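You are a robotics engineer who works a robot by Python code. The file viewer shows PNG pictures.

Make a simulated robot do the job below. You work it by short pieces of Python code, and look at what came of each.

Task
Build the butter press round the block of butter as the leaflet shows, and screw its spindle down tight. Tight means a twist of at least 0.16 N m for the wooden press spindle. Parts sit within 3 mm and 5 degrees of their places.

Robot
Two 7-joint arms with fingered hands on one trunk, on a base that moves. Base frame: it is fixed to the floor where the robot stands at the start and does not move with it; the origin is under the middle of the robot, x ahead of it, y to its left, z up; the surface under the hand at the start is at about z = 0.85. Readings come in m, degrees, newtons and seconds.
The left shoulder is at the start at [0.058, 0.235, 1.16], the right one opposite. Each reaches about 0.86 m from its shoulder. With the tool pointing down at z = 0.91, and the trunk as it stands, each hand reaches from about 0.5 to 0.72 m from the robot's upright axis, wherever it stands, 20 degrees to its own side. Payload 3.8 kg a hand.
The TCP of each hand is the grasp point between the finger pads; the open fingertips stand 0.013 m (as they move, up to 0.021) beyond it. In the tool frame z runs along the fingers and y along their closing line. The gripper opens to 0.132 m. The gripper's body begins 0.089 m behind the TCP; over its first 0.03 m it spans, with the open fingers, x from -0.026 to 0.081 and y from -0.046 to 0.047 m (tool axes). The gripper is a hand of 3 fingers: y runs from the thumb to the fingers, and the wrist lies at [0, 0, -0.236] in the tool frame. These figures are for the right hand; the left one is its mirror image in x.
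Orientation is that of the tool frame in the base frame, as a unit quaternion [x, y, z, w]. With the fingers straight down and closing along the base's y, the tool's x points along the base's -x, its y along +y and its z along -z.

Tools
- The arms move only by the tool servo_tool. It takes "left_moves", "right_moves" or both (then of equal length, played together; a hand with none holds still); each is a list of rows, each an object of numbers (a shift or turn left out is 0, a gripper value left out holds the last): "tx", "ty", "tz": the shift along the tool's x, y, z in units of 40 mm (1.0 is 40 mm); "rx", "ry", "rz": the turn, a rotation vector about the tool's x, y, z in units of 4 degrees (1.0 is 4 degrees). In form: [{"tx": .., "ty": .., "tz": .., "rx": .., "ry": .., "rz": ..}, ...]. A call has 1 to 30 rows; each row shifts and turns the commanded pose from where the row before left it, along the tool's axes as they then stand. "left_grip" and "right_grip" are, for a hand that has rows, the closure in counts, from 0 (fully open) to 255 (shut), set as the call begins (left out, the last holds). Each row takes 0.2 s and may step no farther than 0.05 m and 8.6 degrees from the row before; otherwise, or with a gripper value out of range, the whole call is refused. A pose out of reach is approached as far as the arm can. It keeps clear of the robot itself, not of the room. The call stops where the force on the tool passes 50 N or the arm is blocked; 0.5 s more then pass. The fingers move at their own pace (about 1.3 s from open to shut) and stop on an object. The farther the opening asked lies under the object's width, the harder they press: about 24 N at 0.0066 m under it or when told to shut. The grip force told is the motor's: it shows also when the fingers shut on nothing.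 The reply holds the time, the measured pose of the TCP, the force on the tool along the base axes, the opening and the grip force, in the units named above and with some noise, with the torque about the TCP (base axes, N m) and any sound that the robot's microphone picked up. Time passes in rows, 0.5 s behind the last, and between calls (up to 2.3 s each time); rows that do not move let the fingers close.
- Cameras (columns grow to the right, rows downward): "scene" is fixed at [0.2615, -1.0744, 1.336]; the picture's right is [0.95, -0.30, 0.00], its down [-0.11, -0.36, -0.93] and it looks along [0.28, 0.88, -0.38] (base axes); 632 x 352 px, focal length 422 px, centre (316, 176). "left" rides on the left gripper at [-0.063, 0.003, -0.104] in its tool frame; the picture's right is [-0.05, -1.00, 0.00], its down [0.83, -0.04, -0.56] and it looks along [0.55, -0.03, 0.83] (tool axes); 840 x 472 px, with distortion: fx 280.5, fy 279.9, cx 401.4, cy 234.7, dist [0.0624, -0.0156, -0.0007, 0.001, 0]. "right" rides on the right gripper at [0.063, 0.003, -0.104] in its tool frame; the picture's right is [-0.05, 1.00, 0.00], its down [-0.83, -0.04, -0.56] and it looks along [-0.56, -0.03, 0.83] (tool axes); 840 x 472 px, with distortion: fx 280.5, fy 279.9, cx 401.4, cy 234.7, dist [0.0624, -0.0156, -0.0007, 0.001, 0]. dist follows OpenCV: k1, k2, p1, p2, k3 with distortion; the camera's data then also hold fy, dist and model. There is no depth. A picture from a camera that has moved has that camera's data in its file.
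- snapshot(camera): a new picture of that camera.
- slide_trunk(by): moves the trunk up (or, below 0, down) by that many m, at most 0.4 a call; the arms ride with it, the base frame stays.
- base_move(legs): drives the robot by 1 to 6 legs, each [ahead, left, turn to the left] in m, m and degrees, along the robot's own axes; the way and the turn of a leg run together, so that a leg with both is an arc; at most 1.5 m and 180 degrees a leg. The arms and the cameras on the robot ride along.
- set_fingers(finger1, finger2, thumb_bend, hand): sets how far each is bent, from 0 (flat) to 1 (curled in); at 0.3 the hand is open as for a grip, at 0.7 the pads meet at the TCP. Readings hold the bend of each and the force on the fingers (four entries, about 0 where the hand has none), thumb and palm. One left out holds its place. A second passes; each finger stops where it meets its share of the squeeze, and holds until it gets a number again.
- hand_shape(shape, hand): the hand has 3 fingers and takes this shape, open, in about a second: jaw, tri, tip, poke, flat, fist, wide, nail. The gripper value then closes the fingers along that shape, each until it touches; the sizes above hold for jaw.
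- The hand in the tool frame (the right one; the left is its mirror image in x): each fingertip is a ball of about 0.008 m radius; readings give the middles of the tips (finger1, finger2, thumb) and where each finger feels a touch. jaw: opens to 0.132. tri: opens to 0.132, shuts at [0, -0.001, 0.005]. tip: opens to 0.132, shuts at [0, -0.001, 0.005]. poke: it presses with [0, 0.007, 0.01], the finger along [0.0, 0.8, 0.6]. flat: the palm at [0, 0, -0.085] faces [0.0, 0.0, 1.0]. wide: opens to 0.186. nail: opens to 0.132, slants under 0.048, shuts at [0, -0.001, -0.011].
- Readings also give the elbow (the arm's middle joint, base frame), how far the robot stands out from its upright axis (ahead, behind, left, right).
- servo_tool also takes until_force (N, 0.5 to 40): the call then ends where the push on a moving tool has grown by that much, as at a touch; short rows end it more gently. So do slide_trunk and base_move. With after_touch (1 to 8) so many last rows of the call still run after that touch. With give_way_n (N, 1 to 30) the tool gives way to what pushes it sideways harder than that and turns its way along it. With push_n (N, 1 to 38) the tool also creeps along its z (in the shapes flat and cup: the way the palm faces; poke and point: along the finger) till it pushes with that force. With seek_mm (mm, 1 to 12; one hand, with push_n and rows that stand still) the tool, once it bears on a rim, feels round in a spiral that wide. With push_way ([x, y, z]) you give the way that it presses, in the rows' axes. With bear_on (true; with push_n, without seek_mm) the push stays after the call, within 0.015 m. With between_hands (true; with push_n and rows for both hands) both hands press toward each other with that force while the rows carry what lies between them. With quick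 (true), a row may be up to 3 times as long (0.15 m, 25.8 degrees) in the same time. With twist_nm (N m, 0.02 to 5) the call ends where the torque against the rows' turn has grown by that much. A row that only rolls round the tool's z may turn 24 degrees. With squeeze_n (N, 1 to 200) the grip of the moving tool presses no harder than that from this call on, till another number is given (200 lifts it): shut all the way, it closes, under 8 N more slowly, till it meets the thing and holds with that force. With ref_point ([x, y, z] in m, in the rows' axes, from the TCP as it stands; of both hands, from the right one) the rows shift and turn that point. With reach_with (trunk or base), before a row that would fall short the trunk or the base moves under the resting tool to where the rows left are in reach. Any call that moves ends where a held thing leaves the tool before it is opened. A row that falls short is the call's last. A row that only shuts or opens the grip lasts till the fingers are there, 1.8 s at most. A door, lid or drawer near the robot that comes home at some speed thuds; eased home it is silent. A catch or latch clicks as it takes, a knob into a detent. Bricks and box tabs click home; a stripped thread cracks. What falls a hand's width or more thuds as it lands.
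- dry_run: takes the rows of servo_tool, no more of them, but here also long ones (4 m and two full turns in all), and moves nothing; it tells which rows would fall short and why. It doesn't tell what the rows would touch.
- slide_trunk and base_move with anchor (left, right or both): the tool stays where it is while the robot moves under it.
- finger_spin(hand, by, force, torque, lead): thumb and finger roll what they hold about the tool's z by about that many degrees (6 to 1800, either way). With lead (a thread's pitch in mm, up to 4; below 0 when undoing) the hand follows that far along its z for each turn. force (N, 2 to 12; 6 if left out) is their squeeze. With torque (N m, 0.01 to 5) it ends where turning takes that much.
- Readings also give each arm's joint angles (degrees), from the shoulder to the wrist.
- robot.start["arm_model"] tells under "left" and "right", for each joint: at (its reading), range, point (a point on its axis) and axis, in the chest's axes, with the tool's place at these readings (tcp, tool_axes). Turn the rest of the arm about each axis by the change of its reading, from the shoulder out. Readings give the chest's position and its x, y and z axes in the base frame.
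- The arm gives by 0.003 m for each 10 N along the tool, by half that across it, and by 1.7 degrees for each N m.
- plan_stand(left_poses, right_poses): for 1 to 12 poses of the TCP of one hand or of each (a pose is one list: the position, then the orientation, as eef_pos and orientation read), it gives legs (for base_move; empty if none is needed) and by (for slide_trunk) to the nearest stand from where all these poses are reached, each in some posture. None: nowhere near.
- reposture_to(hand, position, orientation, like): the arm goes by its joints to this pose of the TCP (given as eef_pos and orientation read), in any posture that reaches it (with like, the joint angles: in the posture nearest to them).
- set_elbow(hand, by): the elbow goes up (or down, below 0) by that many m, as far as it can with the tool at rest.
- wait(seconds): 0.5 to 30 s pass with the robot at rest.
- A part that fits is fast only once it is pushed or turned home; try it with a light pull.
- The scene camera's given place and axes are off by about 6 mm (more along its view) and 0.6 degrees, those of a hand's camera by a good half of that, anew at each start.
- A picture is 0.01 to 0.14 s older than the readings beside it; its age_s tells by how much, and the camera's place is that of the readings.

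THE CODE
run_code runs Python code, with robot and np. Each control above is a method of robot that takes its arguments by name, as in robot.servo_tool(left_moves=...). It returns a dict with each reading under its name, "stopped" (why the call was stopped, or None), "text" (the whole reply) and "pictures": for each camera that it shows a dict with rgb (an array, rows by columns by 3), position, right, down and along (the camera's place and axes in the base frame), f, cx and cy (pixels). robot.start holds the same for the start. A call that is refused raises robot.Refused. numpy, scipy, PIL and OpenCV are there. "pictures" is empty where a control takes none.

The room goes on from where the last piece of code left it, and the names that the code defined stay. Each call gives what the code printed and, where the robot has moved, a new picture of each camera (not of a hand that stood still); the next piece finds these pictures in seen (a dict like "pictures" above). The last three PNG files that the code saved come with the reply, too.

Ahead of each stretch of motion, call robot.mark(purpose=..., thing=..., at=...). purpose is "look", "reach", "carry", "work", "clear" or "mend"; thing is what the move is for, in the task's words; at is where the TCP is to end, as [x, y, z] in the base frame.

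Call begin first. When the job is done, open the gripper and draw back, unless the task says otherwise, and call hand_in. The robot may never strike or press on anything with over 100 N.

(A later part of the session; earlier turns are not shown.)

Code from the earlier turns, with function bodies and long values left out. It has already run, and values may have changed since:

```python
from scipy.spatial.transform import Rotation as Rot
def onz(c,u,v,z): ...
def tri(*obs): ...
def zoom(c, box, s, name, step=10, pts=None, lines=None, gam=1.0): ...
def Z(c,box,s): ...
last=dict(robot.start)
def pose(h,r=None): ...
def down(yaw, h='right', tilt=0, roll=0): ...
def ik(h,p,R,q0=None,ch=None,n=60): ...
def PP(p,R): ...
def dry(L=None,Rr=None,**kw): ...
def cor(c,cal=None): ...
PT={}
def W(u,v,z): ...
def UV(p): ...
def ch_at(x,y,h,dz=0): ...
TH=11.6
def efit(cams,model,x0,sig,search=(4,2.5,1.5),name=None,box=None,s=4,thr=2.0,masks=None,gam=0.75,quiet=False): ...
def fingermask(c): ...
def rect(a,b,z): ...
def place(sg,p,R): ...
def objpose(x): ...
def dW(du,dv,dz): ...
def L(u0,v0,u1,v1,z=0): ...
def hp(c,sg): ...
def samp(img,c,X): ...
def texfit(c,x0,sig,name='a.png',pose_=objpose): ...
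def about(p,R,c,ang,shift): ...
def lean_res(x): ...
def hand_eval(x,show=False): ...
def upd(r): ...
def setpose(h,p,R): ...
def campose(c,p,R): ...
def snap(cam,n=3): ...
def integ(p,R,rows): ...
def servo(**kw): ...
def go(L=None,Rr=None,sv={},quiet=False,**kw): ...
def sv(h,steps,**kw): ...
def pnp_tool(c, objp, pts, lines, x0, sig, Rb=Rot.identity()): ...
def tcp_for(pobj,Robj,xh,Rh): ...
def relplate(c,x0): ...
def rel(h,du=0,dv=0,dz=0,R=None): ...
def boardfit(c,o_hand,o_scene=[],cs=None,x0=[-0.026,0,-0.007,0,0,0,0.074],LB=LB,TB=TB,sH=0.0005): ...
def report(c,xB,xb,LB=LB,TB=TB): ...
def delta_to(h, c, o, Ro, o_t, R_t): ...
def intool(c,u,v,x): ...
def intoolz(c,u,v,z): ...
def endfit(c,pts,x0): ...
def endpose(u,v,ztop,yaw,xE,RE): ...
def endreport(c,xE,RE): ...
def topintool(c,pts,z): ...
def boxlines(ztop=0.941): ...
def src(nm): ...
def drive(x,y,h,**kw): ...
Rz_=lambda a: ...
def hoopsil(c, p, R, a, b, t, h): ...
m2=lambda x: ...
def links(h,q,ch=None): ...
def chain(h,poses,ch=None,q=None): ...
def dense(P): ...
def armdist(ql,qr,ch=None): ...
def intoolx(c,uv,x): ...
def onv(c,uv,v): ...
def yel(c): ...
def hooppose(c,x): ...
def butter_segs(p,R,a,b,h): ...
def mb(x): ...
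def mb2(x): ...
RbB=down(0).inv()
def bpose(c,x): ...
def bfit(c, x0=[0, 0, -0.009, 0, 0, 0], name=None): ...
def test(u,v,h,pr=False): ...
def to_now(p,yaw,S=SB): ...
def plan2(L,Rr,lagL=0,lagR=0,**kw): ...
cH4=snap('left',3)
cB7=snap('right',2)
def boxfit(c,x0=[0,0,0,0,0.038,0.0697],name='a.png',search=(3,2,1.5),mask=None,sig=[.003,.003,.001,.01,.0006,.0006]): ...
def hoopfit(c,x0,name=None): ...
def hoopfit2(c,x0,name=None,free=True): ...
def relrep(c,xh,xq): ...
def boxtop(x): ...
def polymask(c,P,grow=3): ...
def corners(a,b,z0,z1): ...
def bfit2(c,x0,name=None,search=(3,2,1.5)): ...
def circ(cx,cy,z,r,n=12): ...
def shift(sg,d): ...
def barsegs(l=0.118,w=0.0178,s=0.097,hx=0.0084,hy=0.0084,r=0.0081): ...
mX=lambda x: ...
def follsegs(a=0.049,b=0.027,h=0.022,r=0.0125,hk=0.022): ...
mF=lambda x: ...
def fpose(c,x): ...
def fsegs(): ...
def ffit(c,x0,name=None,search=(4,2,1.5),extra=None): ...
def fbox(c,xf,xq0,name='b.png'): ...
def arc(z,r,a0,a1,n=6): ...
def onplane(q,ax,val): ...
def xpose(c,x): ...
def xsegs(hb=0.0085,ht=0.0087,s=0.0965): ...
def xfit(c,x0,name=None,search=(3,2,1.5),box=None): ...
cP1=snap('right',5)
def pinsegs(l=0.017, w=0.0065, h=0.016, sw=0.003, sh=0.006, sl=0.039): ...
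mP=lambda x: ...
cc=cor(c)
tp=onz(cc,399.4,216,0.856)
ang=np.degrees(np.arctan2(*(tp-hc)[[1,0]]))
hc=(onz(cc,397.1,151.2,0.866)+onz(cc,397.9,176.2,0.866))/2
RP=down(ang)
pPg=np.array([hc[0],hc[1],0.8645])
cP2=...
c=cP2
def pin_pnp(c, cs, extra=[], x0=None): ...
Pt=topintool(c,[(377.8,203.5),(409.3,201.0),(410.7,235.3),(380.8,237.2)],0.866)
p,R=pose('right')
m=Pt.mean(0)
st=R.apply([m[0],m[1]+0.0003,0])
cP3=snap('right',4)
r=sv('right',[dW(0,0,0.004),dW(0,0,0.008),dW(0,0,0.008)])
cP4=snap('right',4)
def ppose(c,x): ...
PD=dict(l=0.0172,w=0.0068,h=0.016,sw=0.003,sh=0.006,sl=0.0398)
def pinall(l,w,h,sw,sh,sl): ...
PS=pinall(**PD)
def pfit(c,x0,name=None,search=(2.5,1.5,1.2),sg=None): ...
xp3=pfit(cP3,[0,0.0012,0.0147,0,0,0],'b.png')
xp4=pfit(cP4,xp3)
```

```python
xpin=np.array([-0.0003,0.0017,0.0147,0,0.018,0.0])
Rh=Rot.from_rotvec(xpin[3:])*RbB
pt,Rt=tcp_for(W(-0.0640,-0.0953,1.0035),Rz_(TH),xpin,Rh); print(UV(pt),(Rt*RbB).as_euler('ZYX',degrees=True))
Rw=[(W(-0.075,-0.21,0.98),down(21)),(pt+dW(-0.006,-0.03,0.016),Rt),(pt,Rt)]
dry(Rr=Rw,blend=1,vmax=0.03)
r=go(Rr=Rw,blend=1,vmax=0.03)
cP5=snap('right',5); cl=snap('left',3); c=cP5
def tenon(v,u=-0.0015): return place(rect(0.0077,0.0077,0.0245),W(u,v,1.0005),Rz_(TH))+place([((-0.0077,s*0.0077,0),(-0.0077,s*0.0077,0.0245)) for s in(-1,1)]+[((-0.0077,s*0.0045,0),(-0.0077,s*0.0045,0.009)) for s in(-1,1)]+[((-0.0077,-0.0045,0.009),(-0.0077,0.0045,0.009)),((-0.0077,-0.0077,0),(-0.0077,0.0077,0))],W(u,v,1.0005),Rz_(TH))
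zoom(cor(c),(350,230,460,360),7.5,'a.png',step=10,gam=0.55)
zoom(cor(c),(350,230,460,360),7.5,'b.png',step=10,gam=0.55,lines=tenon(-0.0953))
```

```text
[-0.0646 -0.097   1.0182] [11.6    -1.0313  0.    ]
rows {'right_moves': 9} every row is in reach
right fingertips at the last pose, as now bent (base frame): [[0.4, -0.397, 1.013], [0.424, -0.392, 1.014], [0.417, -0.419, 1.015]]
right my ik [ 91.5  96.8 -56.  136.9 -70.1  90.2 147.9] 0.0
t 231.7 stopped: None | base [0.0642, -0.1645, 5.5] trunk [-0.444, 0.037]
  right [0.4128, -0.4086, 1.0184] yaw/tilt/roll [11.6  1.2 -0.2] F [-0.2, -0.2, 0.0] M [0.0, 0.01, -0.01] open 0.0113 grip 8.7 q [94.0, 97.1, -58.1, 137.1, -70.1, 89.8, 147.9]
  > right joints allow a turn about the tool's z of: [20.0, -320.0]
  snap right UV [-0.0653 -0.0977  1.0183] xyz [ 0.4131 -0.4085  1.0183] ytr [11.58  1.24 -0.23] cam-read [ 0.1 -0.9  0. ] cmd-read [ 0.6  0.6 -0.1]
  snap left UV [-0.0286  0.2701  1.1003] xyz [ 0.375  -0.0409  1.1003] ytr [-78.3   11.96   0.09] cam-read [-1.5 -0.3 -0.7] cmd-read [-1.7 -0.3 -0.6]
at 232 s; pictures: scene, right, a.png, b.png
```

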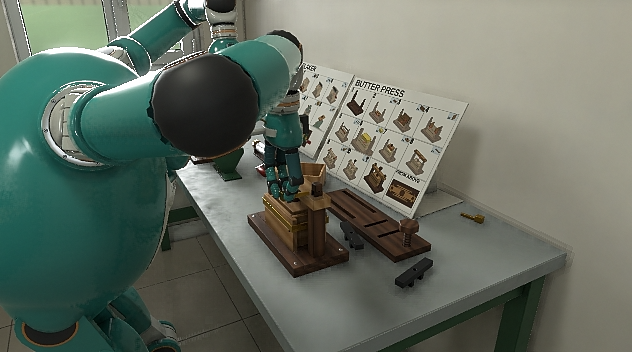

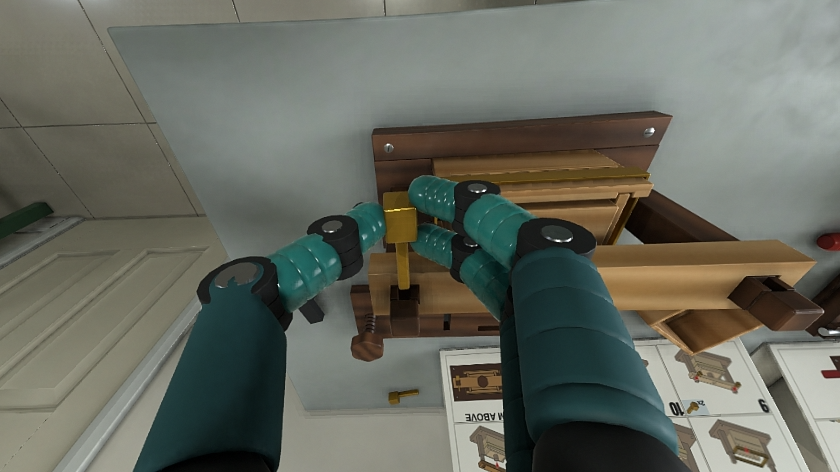

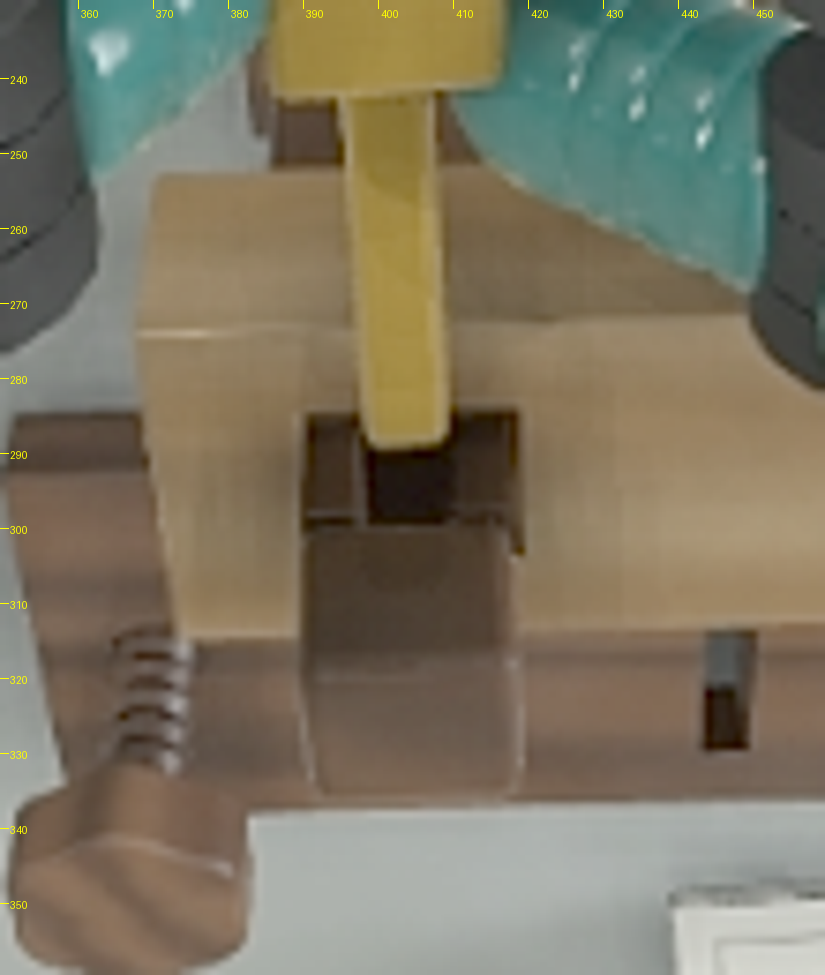

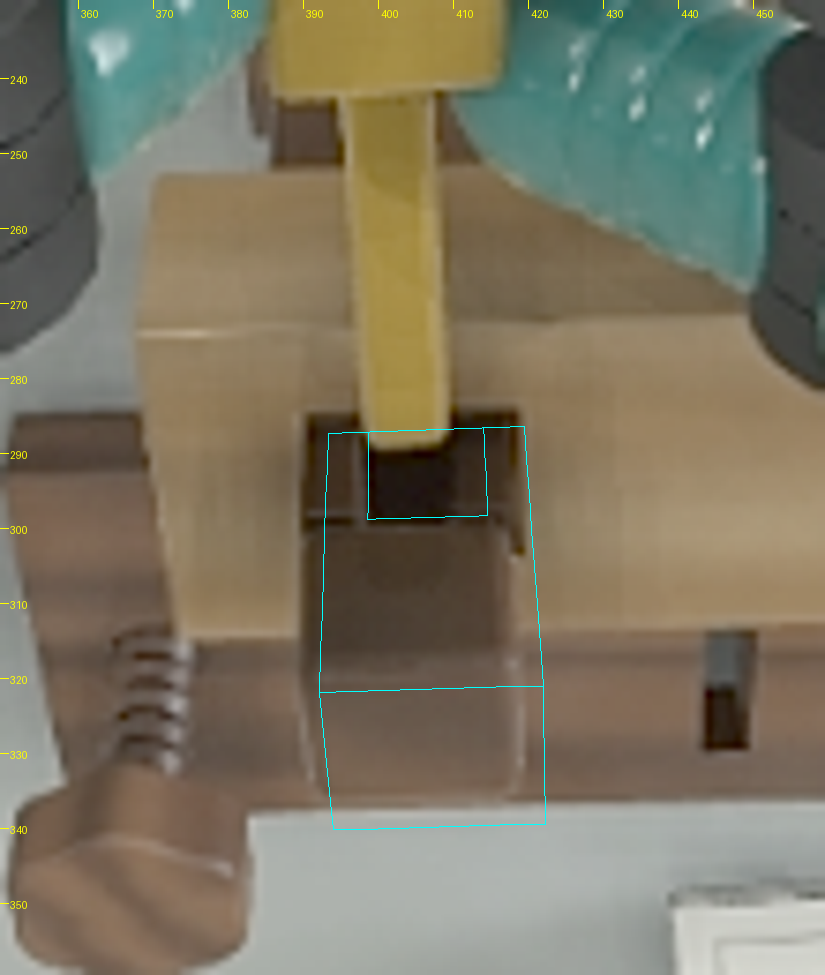

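```python
def topsegs():
    sg=[L(-0.0178,-0.1175,-0.0178,0.1175),L(0.0178,-0.1175,0.0178,0.085),L(-0.0178,-0.1175,-0.0178,0.1175,-0.0207),L(-0.0178,-0.1175,0.0178,-0.1175),L(-0.0178,0.1175,0.0178,0.1175)]
    return sg
BS=[L(-0.061,-0.1205,-0.061,0.1205,0.850-1.0005)]
def topfit(c,x0,name='a.png',mk=None,search=(4,2,1.5)):
    m=fingermask(c); m[185:292,390:412]=True
    sg=topsegs()
    out=[]
    for a,b in sg:
        P=np.linspace(a,b,5) if np.linalg.norm(np.subtract(a,b))>0.1 else np.array([a,b]); out+=[(tuple(P[i]),tuple(P[i+1])) for i in range(len(P)-1)]
    return efit([c],lambda x:place(out,W(x[0],x[1],1.0005+x[2]),Rz_(TH+x[3])),x0,[.003,.003,.002,1],search=search,masks=[m],name=[name],gam=0.7)
xt=topfit(c,[-0.0025,-0.0005,0,0])
xp5=pfit(c,xp4,None)
Zc=Z(cor(c),(350,230),7.5)
for nm,xy in dict(hole_l=(358,480),hole_r=(455,480),hole_top=(408,522),ten_l=(303,600),ten_r=(517,600)).items(): print(nm,onplane(Zc(*xy),0,xt[0]-0.0077))
p,R=c['tcp']; o,Ro=ppose(c,xpin); print('pin',UV(o),[UV(o+Ro.apply([0.0484,0,z])) for z in(0,0.006)])
print([UV(onz(*Zc(*xy),o[2]+0.006)) for xy in[(362,448),(448,445),(343,105),(432,100)]])
```

```text
fit [-0.0011 -0.0001 -0.0013 -0.0667] n 207 med|e| 0.32 sd [0.0001 0.0001 0.0001 0.0347]
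a.png (351, 222, 832, 330) 2.7027027027027026
fit [-0.0004  0.002   0.0156  0.0058  0.0009  0.0016] n 60 med|e| 0.2 sd [0.0004 0.0002 0.0005 0.0116 0.0064 0.0037]
hole_l [-0.0088 -0.1006  1.0052]
hole_r [-0.0088 -0.0932  1.0055]
hole_top [-0.0088 -0.0968  1.0095]
ten_l [-0.0088 -0.1044  1.0166]
ten_r [-0.0088 -0.089   1.0172]
pin [-0.0647 -0.0961  1.0036] [array([-0.0163, -0.0961,  1.0038]), array([-0.0163, -0.096 ,  1.0098])]
[array([-0.0169, -0.0998,  1.0096]), array([-0.0169, -0.0935,  1.0096]), array([-0.0481, -0.0993,  1.0096]), array([-0.0482, -0.0935,  1.0096])]
at 232 s; pictures: a.png
```

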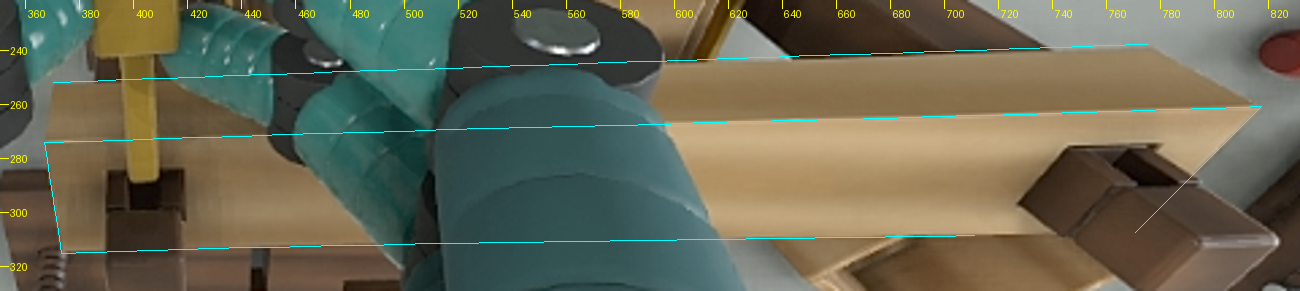

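```python
r=sv('right',[dW(0.002,-0.0002,-0.002),dW(0.003,0,-0.001)])
cP6=snap('right',5); c=cP6
xt=topfit(c,xt,None,search=(3,2,1.5))
o,Ro=ppose(c,xpin); print('pin',UV(o),[UV(o+Ro.apply([0.0484,0,z]))-[xt[0]-0.0077,0,1.0005+xt[2]] for z in(0,0.006)])
zoom(cor(c),(370,260,440,330),13,'a.png',step=10,gam=0.5)
```

```text
t 232.5 stopped: None | base [0.0642, -0.1645, 5.5] trunk [-0.444, 0.037]
  right [0.4188, -0.4085, 1.0149] yaw/tilt/roll [11.8  1.3 -0.1] F [-0.2, 0.5, 0.4] M [-0.04, 0.03, -0.01] open 0.0113 grip 8.4 q [93.4, 96.4, -58.5, 136.4, -70.9, 89.5, 147.6]
  > right joints allow a turn about the tool's z of: [20.0, -320.0]
   UV [-0.0598 -0.0978  1.0151] tips [[0.0113, 0.013, 0.005], [-0.0112, 0.0131, 0.0051], [-0.0003, -0.0112, 0.0035]] ff [3.8, 3.1, 0.1, 0.1, 6.4, 0.1]
  snap right UV [-0.0599 -0.0986  1.0148] xyz [ 0.4185 -0.4083  1.0148] ytr [11.76  1.22 -0.1 ] cam-read [-0.8 -1.  -0.9] cmd-read [-0.3  0.9  0.2]
fit [-0.0004 -0.0007 -0.0006 -0.0051] n 211 med|e| 0.32 sd [0.0001 0.0001 0.0001 0.0319]
pin [-0.0593 -0.0969  1.0001] [array([-0.0028, -0.0968,  0.0004]), array([-0.0029, -0.0968,  0.0064])]
at 233 s; pictures: scene, right, a.png
```

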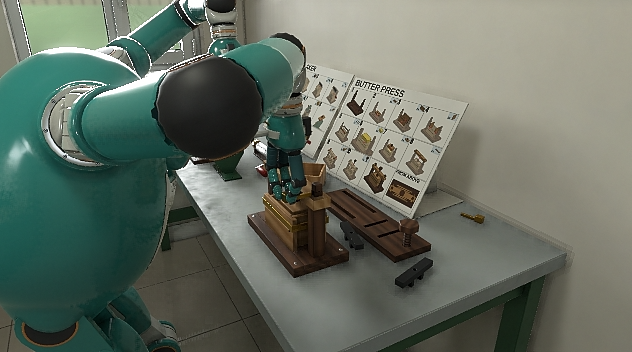

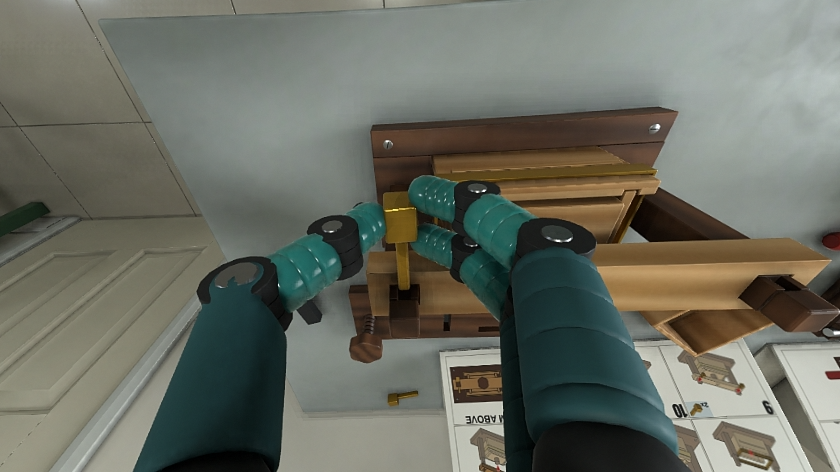

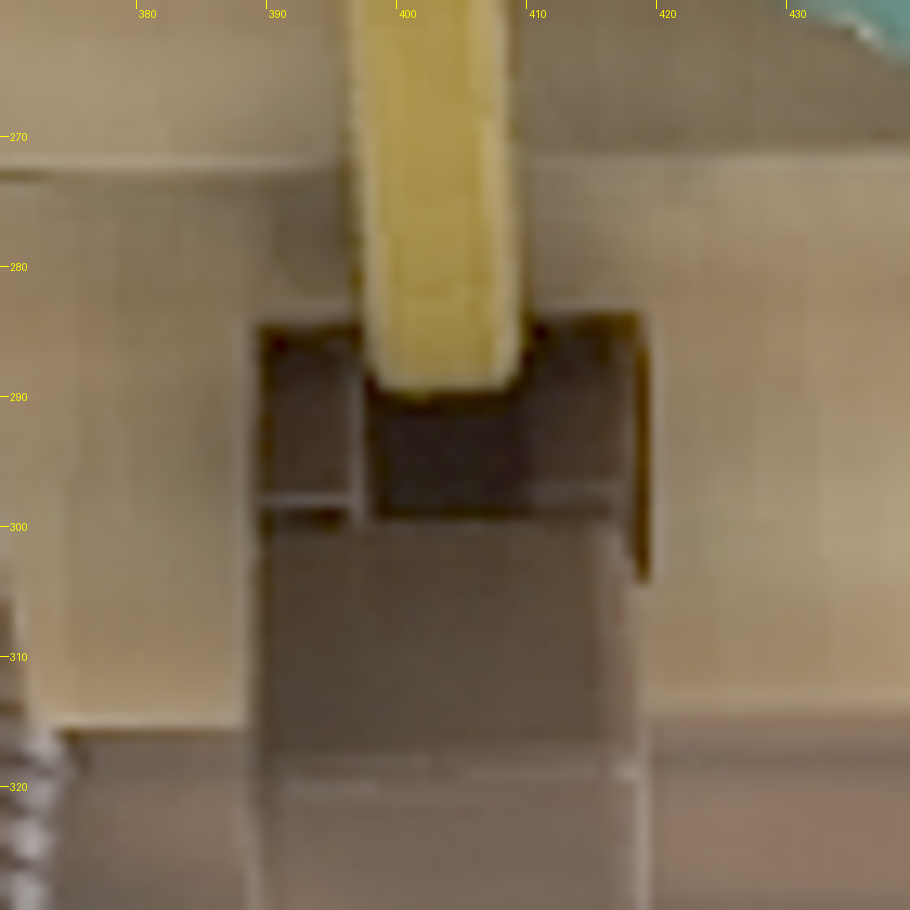

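```python
robot.mark(purpose='work',thing='first brass pin',at=[float(x) for x in pose('right')[0]+dW(0.032,0,0)])
r=sv('right',[dW(0.002,0,0.0004),dW(0.002,0,0),dW(0.002,0,0)]+[dW(0.004,0,0)]*6+[dW(0.002,0,0)],until_force=3)
cP7=snap('right',5); c=cP7
xt=topfit(c,xt,None,search=(3,2,1.5))
zoom(cor(c),(340,170,480,330),6,'a.png',step=10,gam=0.55)
```

```text
t 234.9 stopped: None | base [0.0642, -0.1645, 5.5] trunk [-0.444, 0.037]
  right [0.4508, -0.4006, 1.0157] yaw/tilt/roll [11.8  1.3 -0.1] F [-0.9, -0.1, -1.7] M [0.01, 0.01, -0.02] open 0.0108 grip 8.7 q [93.6, 91.1, -59.1, 129.7, -73.2, 91.7, 146.0]
  > right joints allow a turn about the tool's z of: [20.0, -320.0]
   UV [-0.0275 -0.0977  1.0156] tips [[0.0113, 0.013, 0.005], [-0.0125, 0.0119, 0.0031], [0.0009, -0.0125, 0.0041]] ff [3.5, 3.5, 0.0, 0.0, 6.3, 0.0]
  snap right UV [-0.0268 -0.0976  1.0157] xyz [ 0.4508 -0.4007  1.0157] ytr [11.75  1.23 -0.16] cam-read [1.4 0.3 0.4] cmd-read [-0.7 -0.4 -0.1]
fit [-0.0003 -0.0008 -0.0025 -0.0127] n 220 med|e| 0.45 sd [0.0001 0.0001 0.0002 0.0345]
at 235 s; pictures: scene, right, a.png
```

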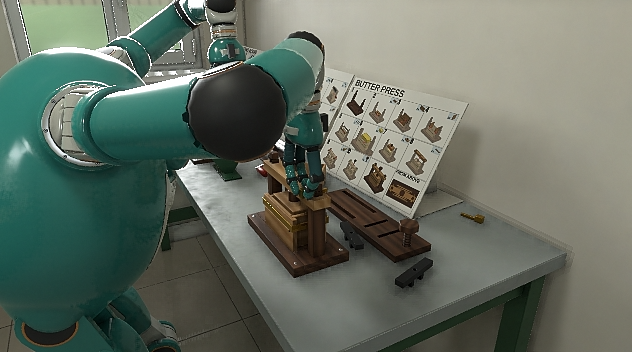

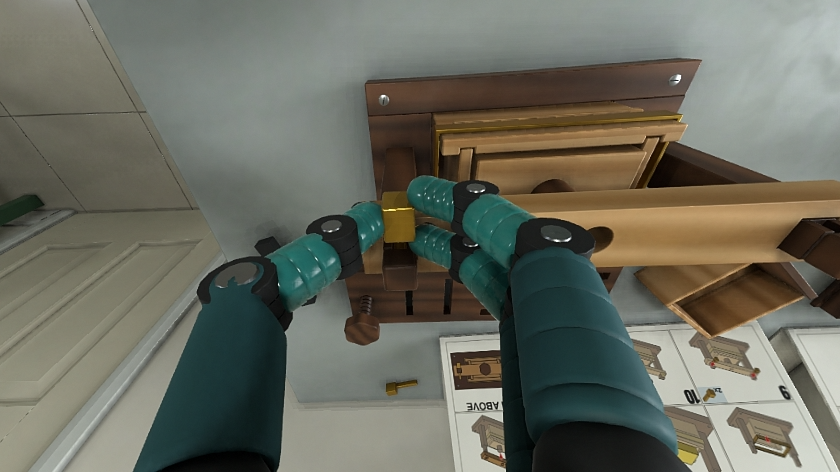

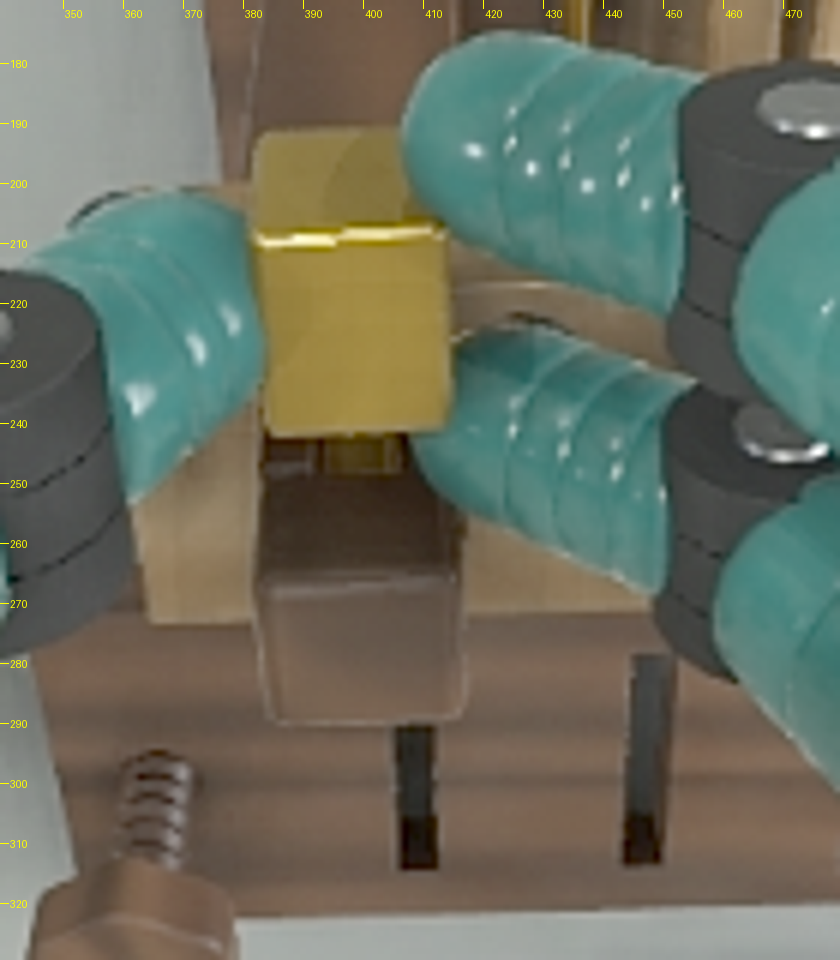

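```python
print(last['right_bend'])
r=upd(robot.set_fingers(finger2=0.60,hand='right')); print(r['right_fingertips'],r['right_finger forces'],r['right_bend'],r['stopped'])
if r['right_fingertips'][1][1]>0.018:
    r=sv('right',[dW(0.003,0,0)]*2+[dW(0.002,0,0)]*5,until_force=4.5); print(r['text'][-300:])
cP8=snap('right',5); c=cP8
zoom(cor(c),(340,170,480,330),6,'a.png',step=10,gam=0.55)
cl=snap('left',4); zoom(cor(cl),(370,320,450,400),10,'b.png',step=10,gam=0.6)
```

```text
[0.67, 0.68, 0.67]
[[0.0113, 0.013, 0.005], [-0.0117, 0.0232, 0.0037], [0.0009, -0.0117, 0.0034]] [4.0, 0.0, 0.0, 0.0, 4.9, 0.0] [0.67, 0.62, 0.67] None
t 237.6 stopped: stopped in row 6 (right hand): the force on the tool changed by as much as was asked; the commanded pose now lies on the row's line, as far along as the tool got | base [0.0643, -0.1645, 5.5] trunk [-0.444, 0.038]
  right [0.4593, -0.3996, 1.015] yaw/tilt/roll [11.7  1.  -0.2] F [-1.5, -0.9, -1.4] M [0.0, 0.0, -0.01] open 0.0126 grip 4.7 q [93.5, 89.8, -59.2, 127.9, -73.8, 92.3, 145.4]
  > right joints allow a turn about the tool's z of: [20.0, -320.0]
  > stopped in row 6 (right hand): the force on the tool changed by as much as was asked; the commanded pose now lies on the row's line, as far along as the tool got
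   UV [-0.0182 -0.0982  1.015 ] tips [[0.0113, 0.013, 0.005], [-0.0121, 0.0242, 0.0042], [0.0009, -0.0117, 0.0034]] ff [4.7, 0.0, 0.1, 0.0, 4.9, 0.1]
 0.585]
chest position: [0.077, -0.1661, 1.1486]
chest axes: [[0.955, 0.0887, -0.283], [-0.0924, 0.9957, 0.0001], [0.2818, 0.026, 0.9591]]
stopped in row 6 (right hand): the force on the tool changed by as much as was asked; the commanded pose now lies on the row's line, as far along as the tool got
  snap right UV [-0.0177 -0.0982  1.0152] xyz [ 0.4598 -0.3995  1.0152] ytr [11.76  1.   -0.22] cam-read [1.5 0.4 0.7] cmd-read 
  snap left UV [-0.029   0.2701  1.1004] xyz [ 0.3746 -0.0409  1.1004] ytr [-78.22  12.02   0.04] cam-read [-2.3 -0.2 -0.4] cmd-read [-1.3 -0.2 -0.6]
at 238 s; pictures: scene, right, a.png, b.png
```

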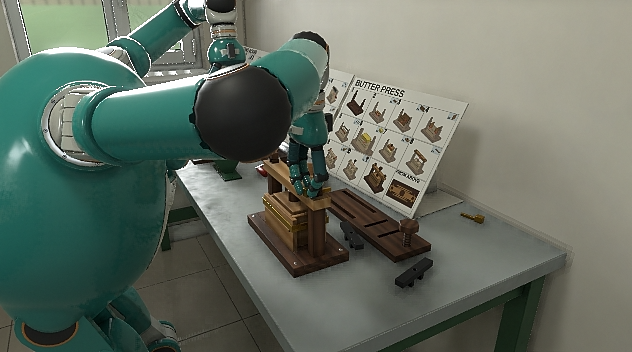

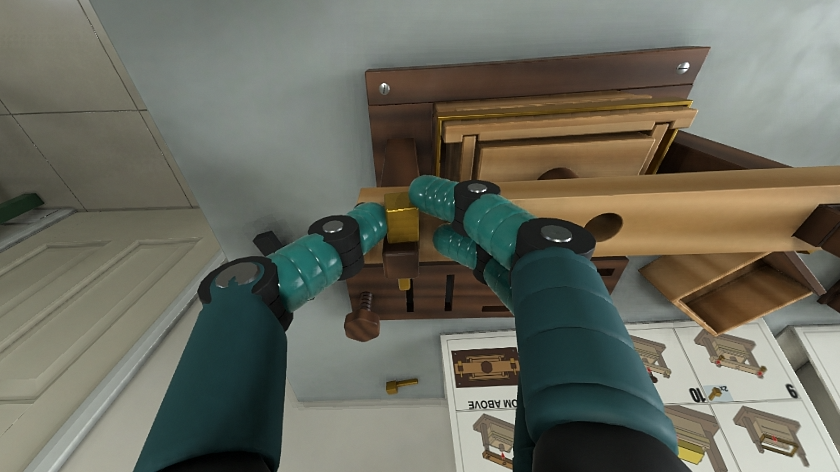

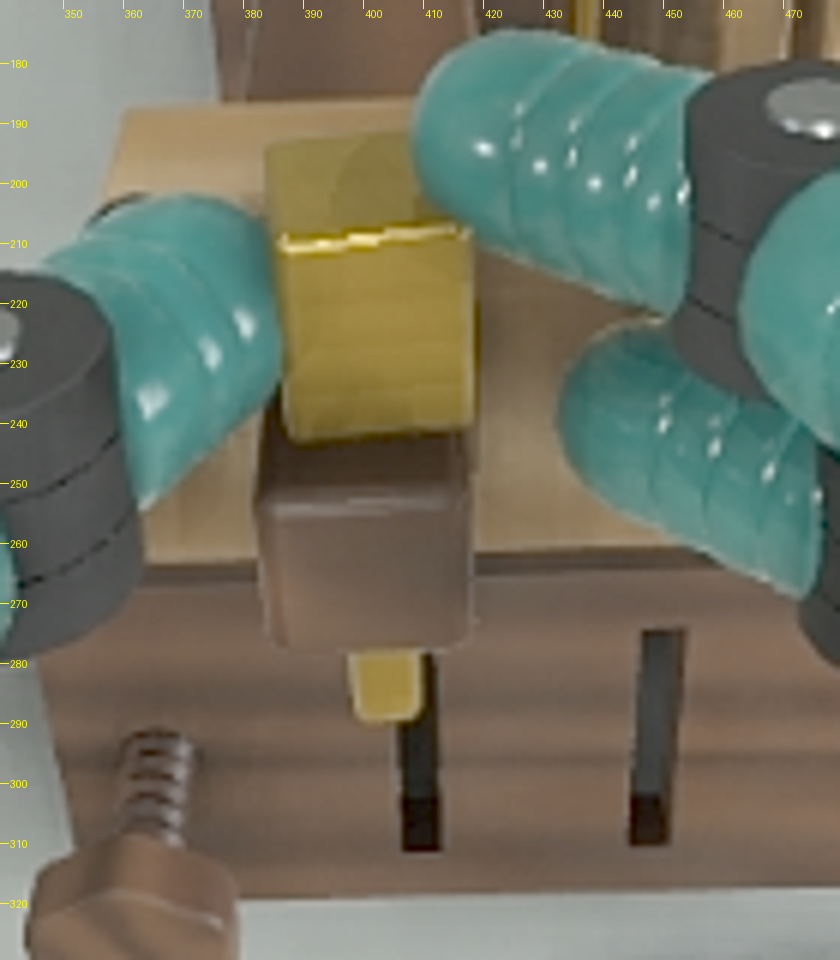

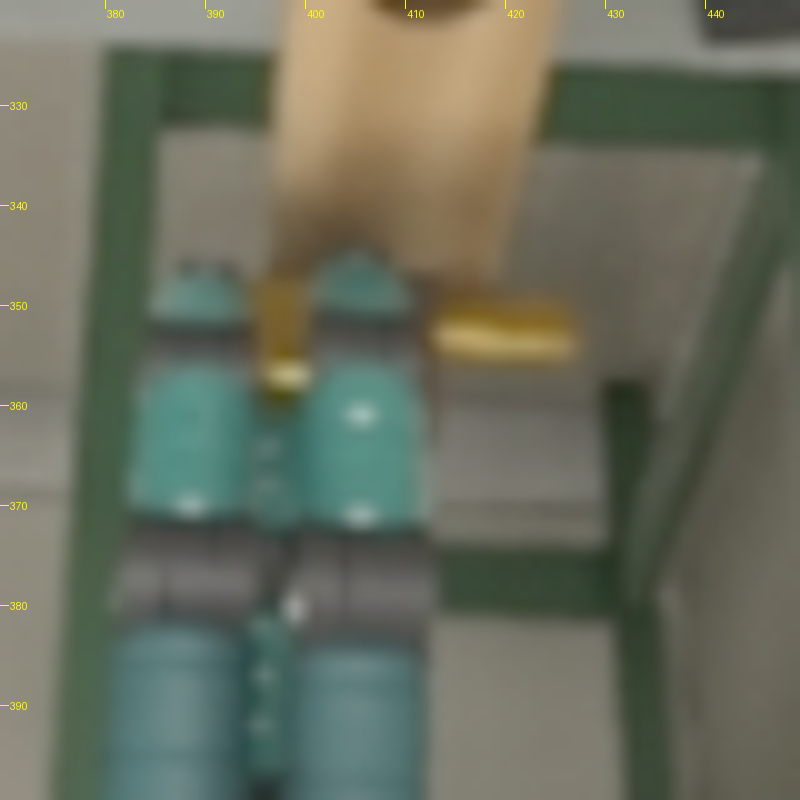

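```python
c=cP8; xt=topfit(c,[-0.0003,-0.0008,-0.001,0],'b.png',search=(3,2,1.5)); cc=cor(c); zt=1.0005+xt[2]
print('head front',UV(onz(cc,402.5,241.7,zt+0.016)),'head rear',UV(onz(cc,401.5,208.5,zt+0.016)),'tip',UV(onz(cc,403.8,289.5,zt+0.006)))
print('tenon front',UV(onz(cc,400,250.5,zt+0.0235)),'rear',UV(onz(cc,401,277.7,zt+0.024)),'bar centre u',xt[0])
```

```text
fit [ 0.0006 -0.0005 -0.0023 -0.0589] n 232 med|e| 0.41 sd [0.0001 0.0002 0.0002 0.0277]
b.png (340, 149, 840, 278) 2.6
head front [-0.007  -0.0959  1.0142] head rear [-0.024  -0.0956  1.0142] tip [ 0.0333 -0.0969  1.0042]
tenon front [-0.0079 -0.097   1.0217] rear [ 0.0073 -0.0972  1.0222] bar centre u 0.0005628589319587777
at 238 s; pictures: b.png
```

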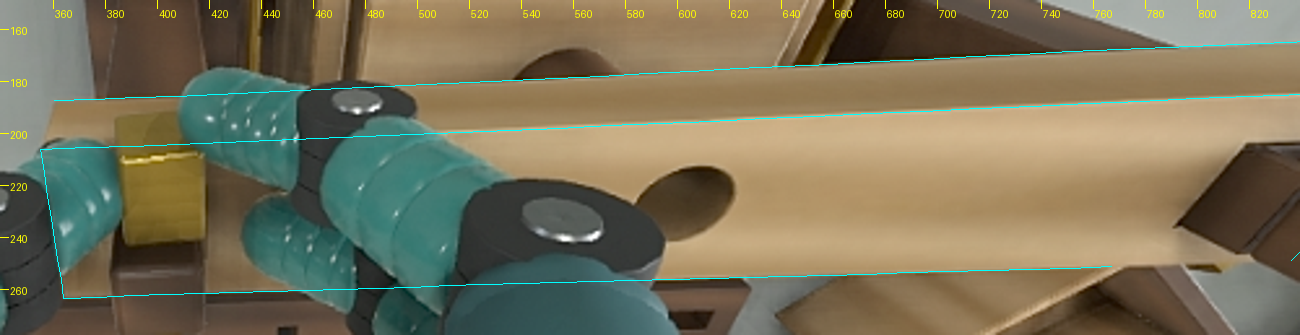

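```python
Zf=Z(cor(cB7),(135,192),14); Zg=Z(cor(cP1),(380,370),9)
A=tri(Zf(268,228),Zg(52,848)); B=tri(Zf(412,362),Zg(150,848)); C=tri(Zf(712,640),Zg(358,793))
print(A,B,C); print([UV(x[0]) for x in(A,B,C)])
print([UV(onz(*Zf(*xy),z)) for xy,z in[((268,228),0.866),((412,362),0.866),((155,258),0.866),((295,405),0.866),((378,142),0.85),((512,283),0.85),((755,605),0.85),((690,660),0.856)]])
hd_=np.mean([onz(*Zf(*xy),0.866) for xy in[(268,228),(412,362),(155,258),(295,405)]],0); tp=(onz(*Zf(755,605),0.85)+onz(*Zf(690,660),0.856))/2
angF=np.degrees(np.arctan2(*(tp-hd_)[[1,0]])); print(hd_,UV(hd_),angF)
pQ=np.array([hd_[0],hd_[1],0.8645]); RQ=down(angF)
print(robot.plan_stand(right_poses=[PP(pQ,RQ),PP(pQ+[0,0,0.06],RQ)])['text'])
for u,v,h in[(-0.345,0.06,29),(-0.34,0.06,35),(-0.34,0.05,42),(-0.33,0.08,35),(-0.345,0.10,40),(-0.35,0.05,50)]:
    x,y,_=W(u,v,0); ch=ch_at(x,y,h); q,e=ik('right',pQ,RQ,[90,60,-70,40,-90,88,0],ch); q2,e2=ik('right',pQ+[0,0,0.08],RQ,q,ch)
    print(u,v,h,np.round([x,y],4),q,e,q2,e2,UV(links('right',q,ch)[0]),UV(links('right',q,ch)[1]))
```

```text
(array([ 0.8963, -0.3548,  0.8633]), [array([-0.2, -0.9]), array([0.6, 0.4])]) (array([ 0.8881, -0.3403,  0.8634]), [array([-0., -0.]), array([0., 0.])]) (array([ 0.8763, -0.3039,  0.8544]), [array([-0. , -0.2]), array([0.2, 0.1])])
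[array([ 0.4189, -0.1422,  0.8633]), array([ 0.4137, -0.1264,  0.8634]), array([ 0.4095, -0.0884,  0.8544])]
[array([ 0.4167, -0.1423,  0.866 ]), array([ 0.4112, -0.1278,  0.866 ]), array([ 0.4283, -0.1396,  0.866 ]), array([ 0.4242, -0.1236,  0.866 ]), array([ 0.4175, -0.1431,  0.85  ]), array([ 0.4129, -0.1276,  0.85  ]), array([ 0.4075, -0.0893,  0.85  ]), array([ 0.4115, -0.0867,  0.856 ])]
[ 0.8957 -0.3458  0.866 ] [ 0.4201 -0.1333  0.866 ] 114.78115258577411
legs: [[0.15, -0.075, 0.0], [0.0, 0.0, 30.0]]
by: 0.0
-0.345 0.06 29 [ 0.1074 -0.3103] [ 94.5  40.3 -75.   10.9 -86.2  81.6  -5.8] 0.0128 [102.   42.7 -79.6  10.9 -83.2  88.7  -6. ] 0.0113 [-0.2197 -0.1516  1.1573] [ 0.1026 -0.1423  1.1282]
-0.34 0.06 35 [ 0.1123 -0.3093] [ 87.9  54.6 -67.9  28.  -89.8  84.7   1.9] 0.0001 [ 95.3  58.4 -69.6  30.6 -89.1  92.    3.1] 0.0001 [-0.1935 -0.1382  1.1552] [ 0.1262 -0.1818  1.1283]
-0.34 0.05 42 [ 0.1143 -0.3191] [ 79.4  70.  -65.3  46.4 -86.9  83.1  10.7] 0.0 [ 87.9  73.7 -67.   47.7 -86.1  90.9  11.2] 0.0 [-0.171  -0.1302  1.1525] [ 0.1378 -0.2259  1.1345]
-0.33 0.08 35 [ 0.1181 -0.2877] [ 85.   60.6 -67.2  37.4 -89.   84.3   5. ] 0.0 [ 92.9  64.1 -69.   39.1 -88.   91.7   5.7] 0.0 [-0.1837 -0.1186  1.1542] [ 0.1294 -0.1976  1.1301]
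-0.345 0.1 40 [ 0.0993 -0.2711] [ 80.4  68.  -65.5  37.3 -86.7  83.6   1.8] 0.0001 [ 88.8  71.7 -67.5  38.9 -86.6  91.3   2.4] 0.0 [-0.1823 -0.0859  1.1528] [ 0.1264 -0.1813  1.1323]
-0.35 0.05 50 [ 0.1045 -0.3211] [ 69.6  82.6 -62.5  53.2 -81.5  80.1  11.7] 0.0 [ 78.4  86.5 -63.3  54.1 -82.   88.9  12. ] 0.0 [-0.1583 -0.1068  1.1497] [ 0.1409 -0.2304  1.1477]
at 238 s; pictures: scene
```

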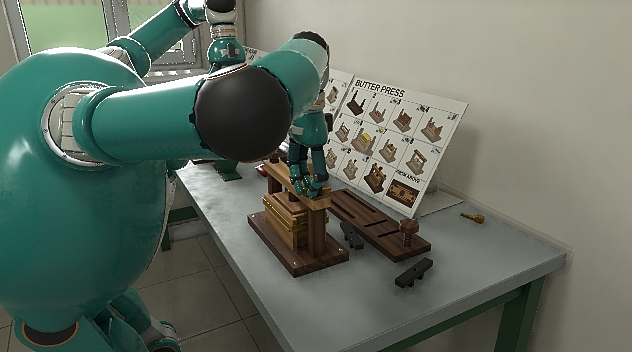

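```python
print({k:np.round(UV(v),3) for k,v in PT.items()} if isinstance(PT,dict) else PT)
zoom(cor(cB7),(0,0,420,472),2.2,'a.png',step=20,gam=0.8,lines=[(W(u,-0.33,0.85),W(u,0.0,0.85)) for u in(0.48,0.50)])
zoom(cor(cH4),(380,0,840,472),2.2,'b.png',step=20,gam=0.8,lines=[(W(u,-0.33,0.85),W(u,0.0,0.85)) for u in(0.48,)]+[(W(u,-1.6,0),W(u,-0.5,0)) for u in(0.48,0.53)])
zoom(cor(cP1),(0,100,560,472),2.2,'c.png',step=20,gam=0.8)
```

```text
{'sFL': array([-0.05 ,  0.108,  0.873]), 'sFR': array([-0.05 , -0.108,  0.873]), 'sBR': array([ 0.05 , -0.108,  0.873]), 'sBL': array([0.05 , 0.108, 0.873]), 'cFRt': array([-0.063, -0.122,  0.872]), 'cFRb': array([-0.06, -0.12,  0.85]), 'cFLt': array([-0.062,  0.12 ,  0.872]), 'cFLb': array([-0.06 ,  0.122,  0.85 ]), 'cBRt': array([ 0.061, -0.121,  0.872]), 'gFL': array([-0.039,  0.07 ,  0.873]), 'gBL': array([0.038, 0.07 , 0.872]), 'postRtop': array([ 0.001, -0.097,  1.025]), 'holeR': array([-0.007, -0.097,  1.005]), 'shL_FR': array([-0.012,  0.085,  0.98 ]), 'shL_BR': array([0.012, 0.087, 0.98 ]), 'gFRi': array([-0.028, -0.07 ,  0.872]), 'gFR': array([-0.038, -0.071,  0.872]), 'pl_nl': array([ 0.235, -0.234,  0.86 ]), 'pl_fl': array([ 0.331, -0.214,  0.86 ]), 'pl_fr': array([ 0.342, -0.267,  0.86 ]), 'pl_nr': array([ 0.246, -0.286,  0.859]), 'pl_c1': array([ 0.269, -0.256,  0.86 ]), 'pl_c2': array([ 0.31 , -0.247,  0.86 ]), 'pl_nlb': array([ 0.236, -0.235,  0.851]), 'pin_tip': array([ 0.409, -0.088,  0.855]), 'pin_head': array([ 0.42 , -0.134,  0.86 ]), 'rk_FRt': array([ 0.137, -0.172,  0.865]), 'rk_FRb': array([ 0.139, -0.171,  0.85 ]), 'e1_back': array([ 0.217, -0.045,  0.919]), 'e1_front': array([ 0.154, -0.045,  0.919]), 'e2_back': array([ 0.217, -0.095,  0.919]), 'e2_front': array([ 0.154, -0.095,  0.919]), 'l1_Rfb': array([0.15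 , 0.   , 0.865]), 'l1_Rft': array([ 0.151, -0.   ,  0.929]), 'l1_Rbt': array([0.16 , 0.   , 0.929]), 'l2_Rfb': array([ 0.211, -0.   ,  0.865]), 'l2_Rft': array([0.211, 0.   , 0.929]), 'l2_Rbt': array([ 0.22 , -0.   ,  0.929]), 'l1_Lft': array([0.151, 0.139, 0.929]), 'l2_Lft': array([0.211, 0.138, 0.929]), 'l1_Lfb': array([0.15 , 0.139, 0.865]), 'leaf_BR': array([ 0.284, -0.053,  0.855]), 'tab_BR': array([ 0.476, -0.313,  0.85 ]), 'blk': array([ 0.131, -0.235,  0.876]), 'rk_BRt': array([ 0.233, -0.171,  0.865]), 'rFR': array([-0.028, -0.05 ,  0.872]), 'rBR': array([ 0.028, -0.051,  0.872]), 'rFL': array([-0.028,  0.05 ,  0.872]), 'rBL': array([0.028, 0.05 , 0.872]), 'gBR': array([ 0.038, -0.071,  0.872]), 'gBRi': array([ 0.028, -0.07 ,  0.872]), 'gFLi': array([-0.028,  0.07 ,  0.873]), 'gBLi': array([0.028, 0.07 , 0.872]), 'qnl': array([ 0.313, -0.225,  0.859]), 'qnr': array([ 0.322, -0.278,  0.86 ]), 'qfl': array([ 0.409, -0.208,  0.86 ]), 'qfr': array([ 0.418, -0.262,  0.86 ]), 'cb_n': array([0.185, 0.705, 0.871]), 'cb_c': array([0.157, 0.798, 0.871]), 'cb_f': array([0.131, 0.891, 0.871]), 'cb_nBt': array([0.207, 0.689, 0.871]), 'cb_nFt': array([0.173, 0.679, 0.871]), 'cb_nFb': array([0.175, 0.681, 0.85 ]), 'cb_fFt': array([0.109, 0.906, 0.871]), 'cb_fBt': array([0.141, 0.916, 0.871]), 'nut1': array([0.227, 0.625, 0.867]), 'nut2': array([-0.087,  0.824,  0.868]), 'bt1': array([-0.058,  0.897,  0.905]), 'bt2': array([-0.1  ,  0.922,  0.905]), 'bt3': array([-0.049,  1.004,  0.905]), 'bt4': array([-0.008,  0.976,  0.905]), 'bb1': array([-0.058,  0.895,  0.861]), 'pap': array([-0.114,  0.92 ,  0.857]), 'hp_nB': array([0.357, 0.94 , 0.863]), 'hp_nF': array([0.211, 0.937, 0.863]), 'hp_fF': array([0.21 , 1.019, 0.863]), 'hp_fB': array([0.356, 1.023, 0.863]), 'fl_pin': array([-0.016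,  0.709,  1.031]), 'fl_c': array([-0.038,  0.717,  1.001]), 'leaf2': array([0.275, 0.841, 0.854]), 'jam': array([0.14 , 1.131, 0.892]), 'knife': array([0.034, 1.034, 0.866])}
at 238 s; pictures: a.png, b.png, c.png
```

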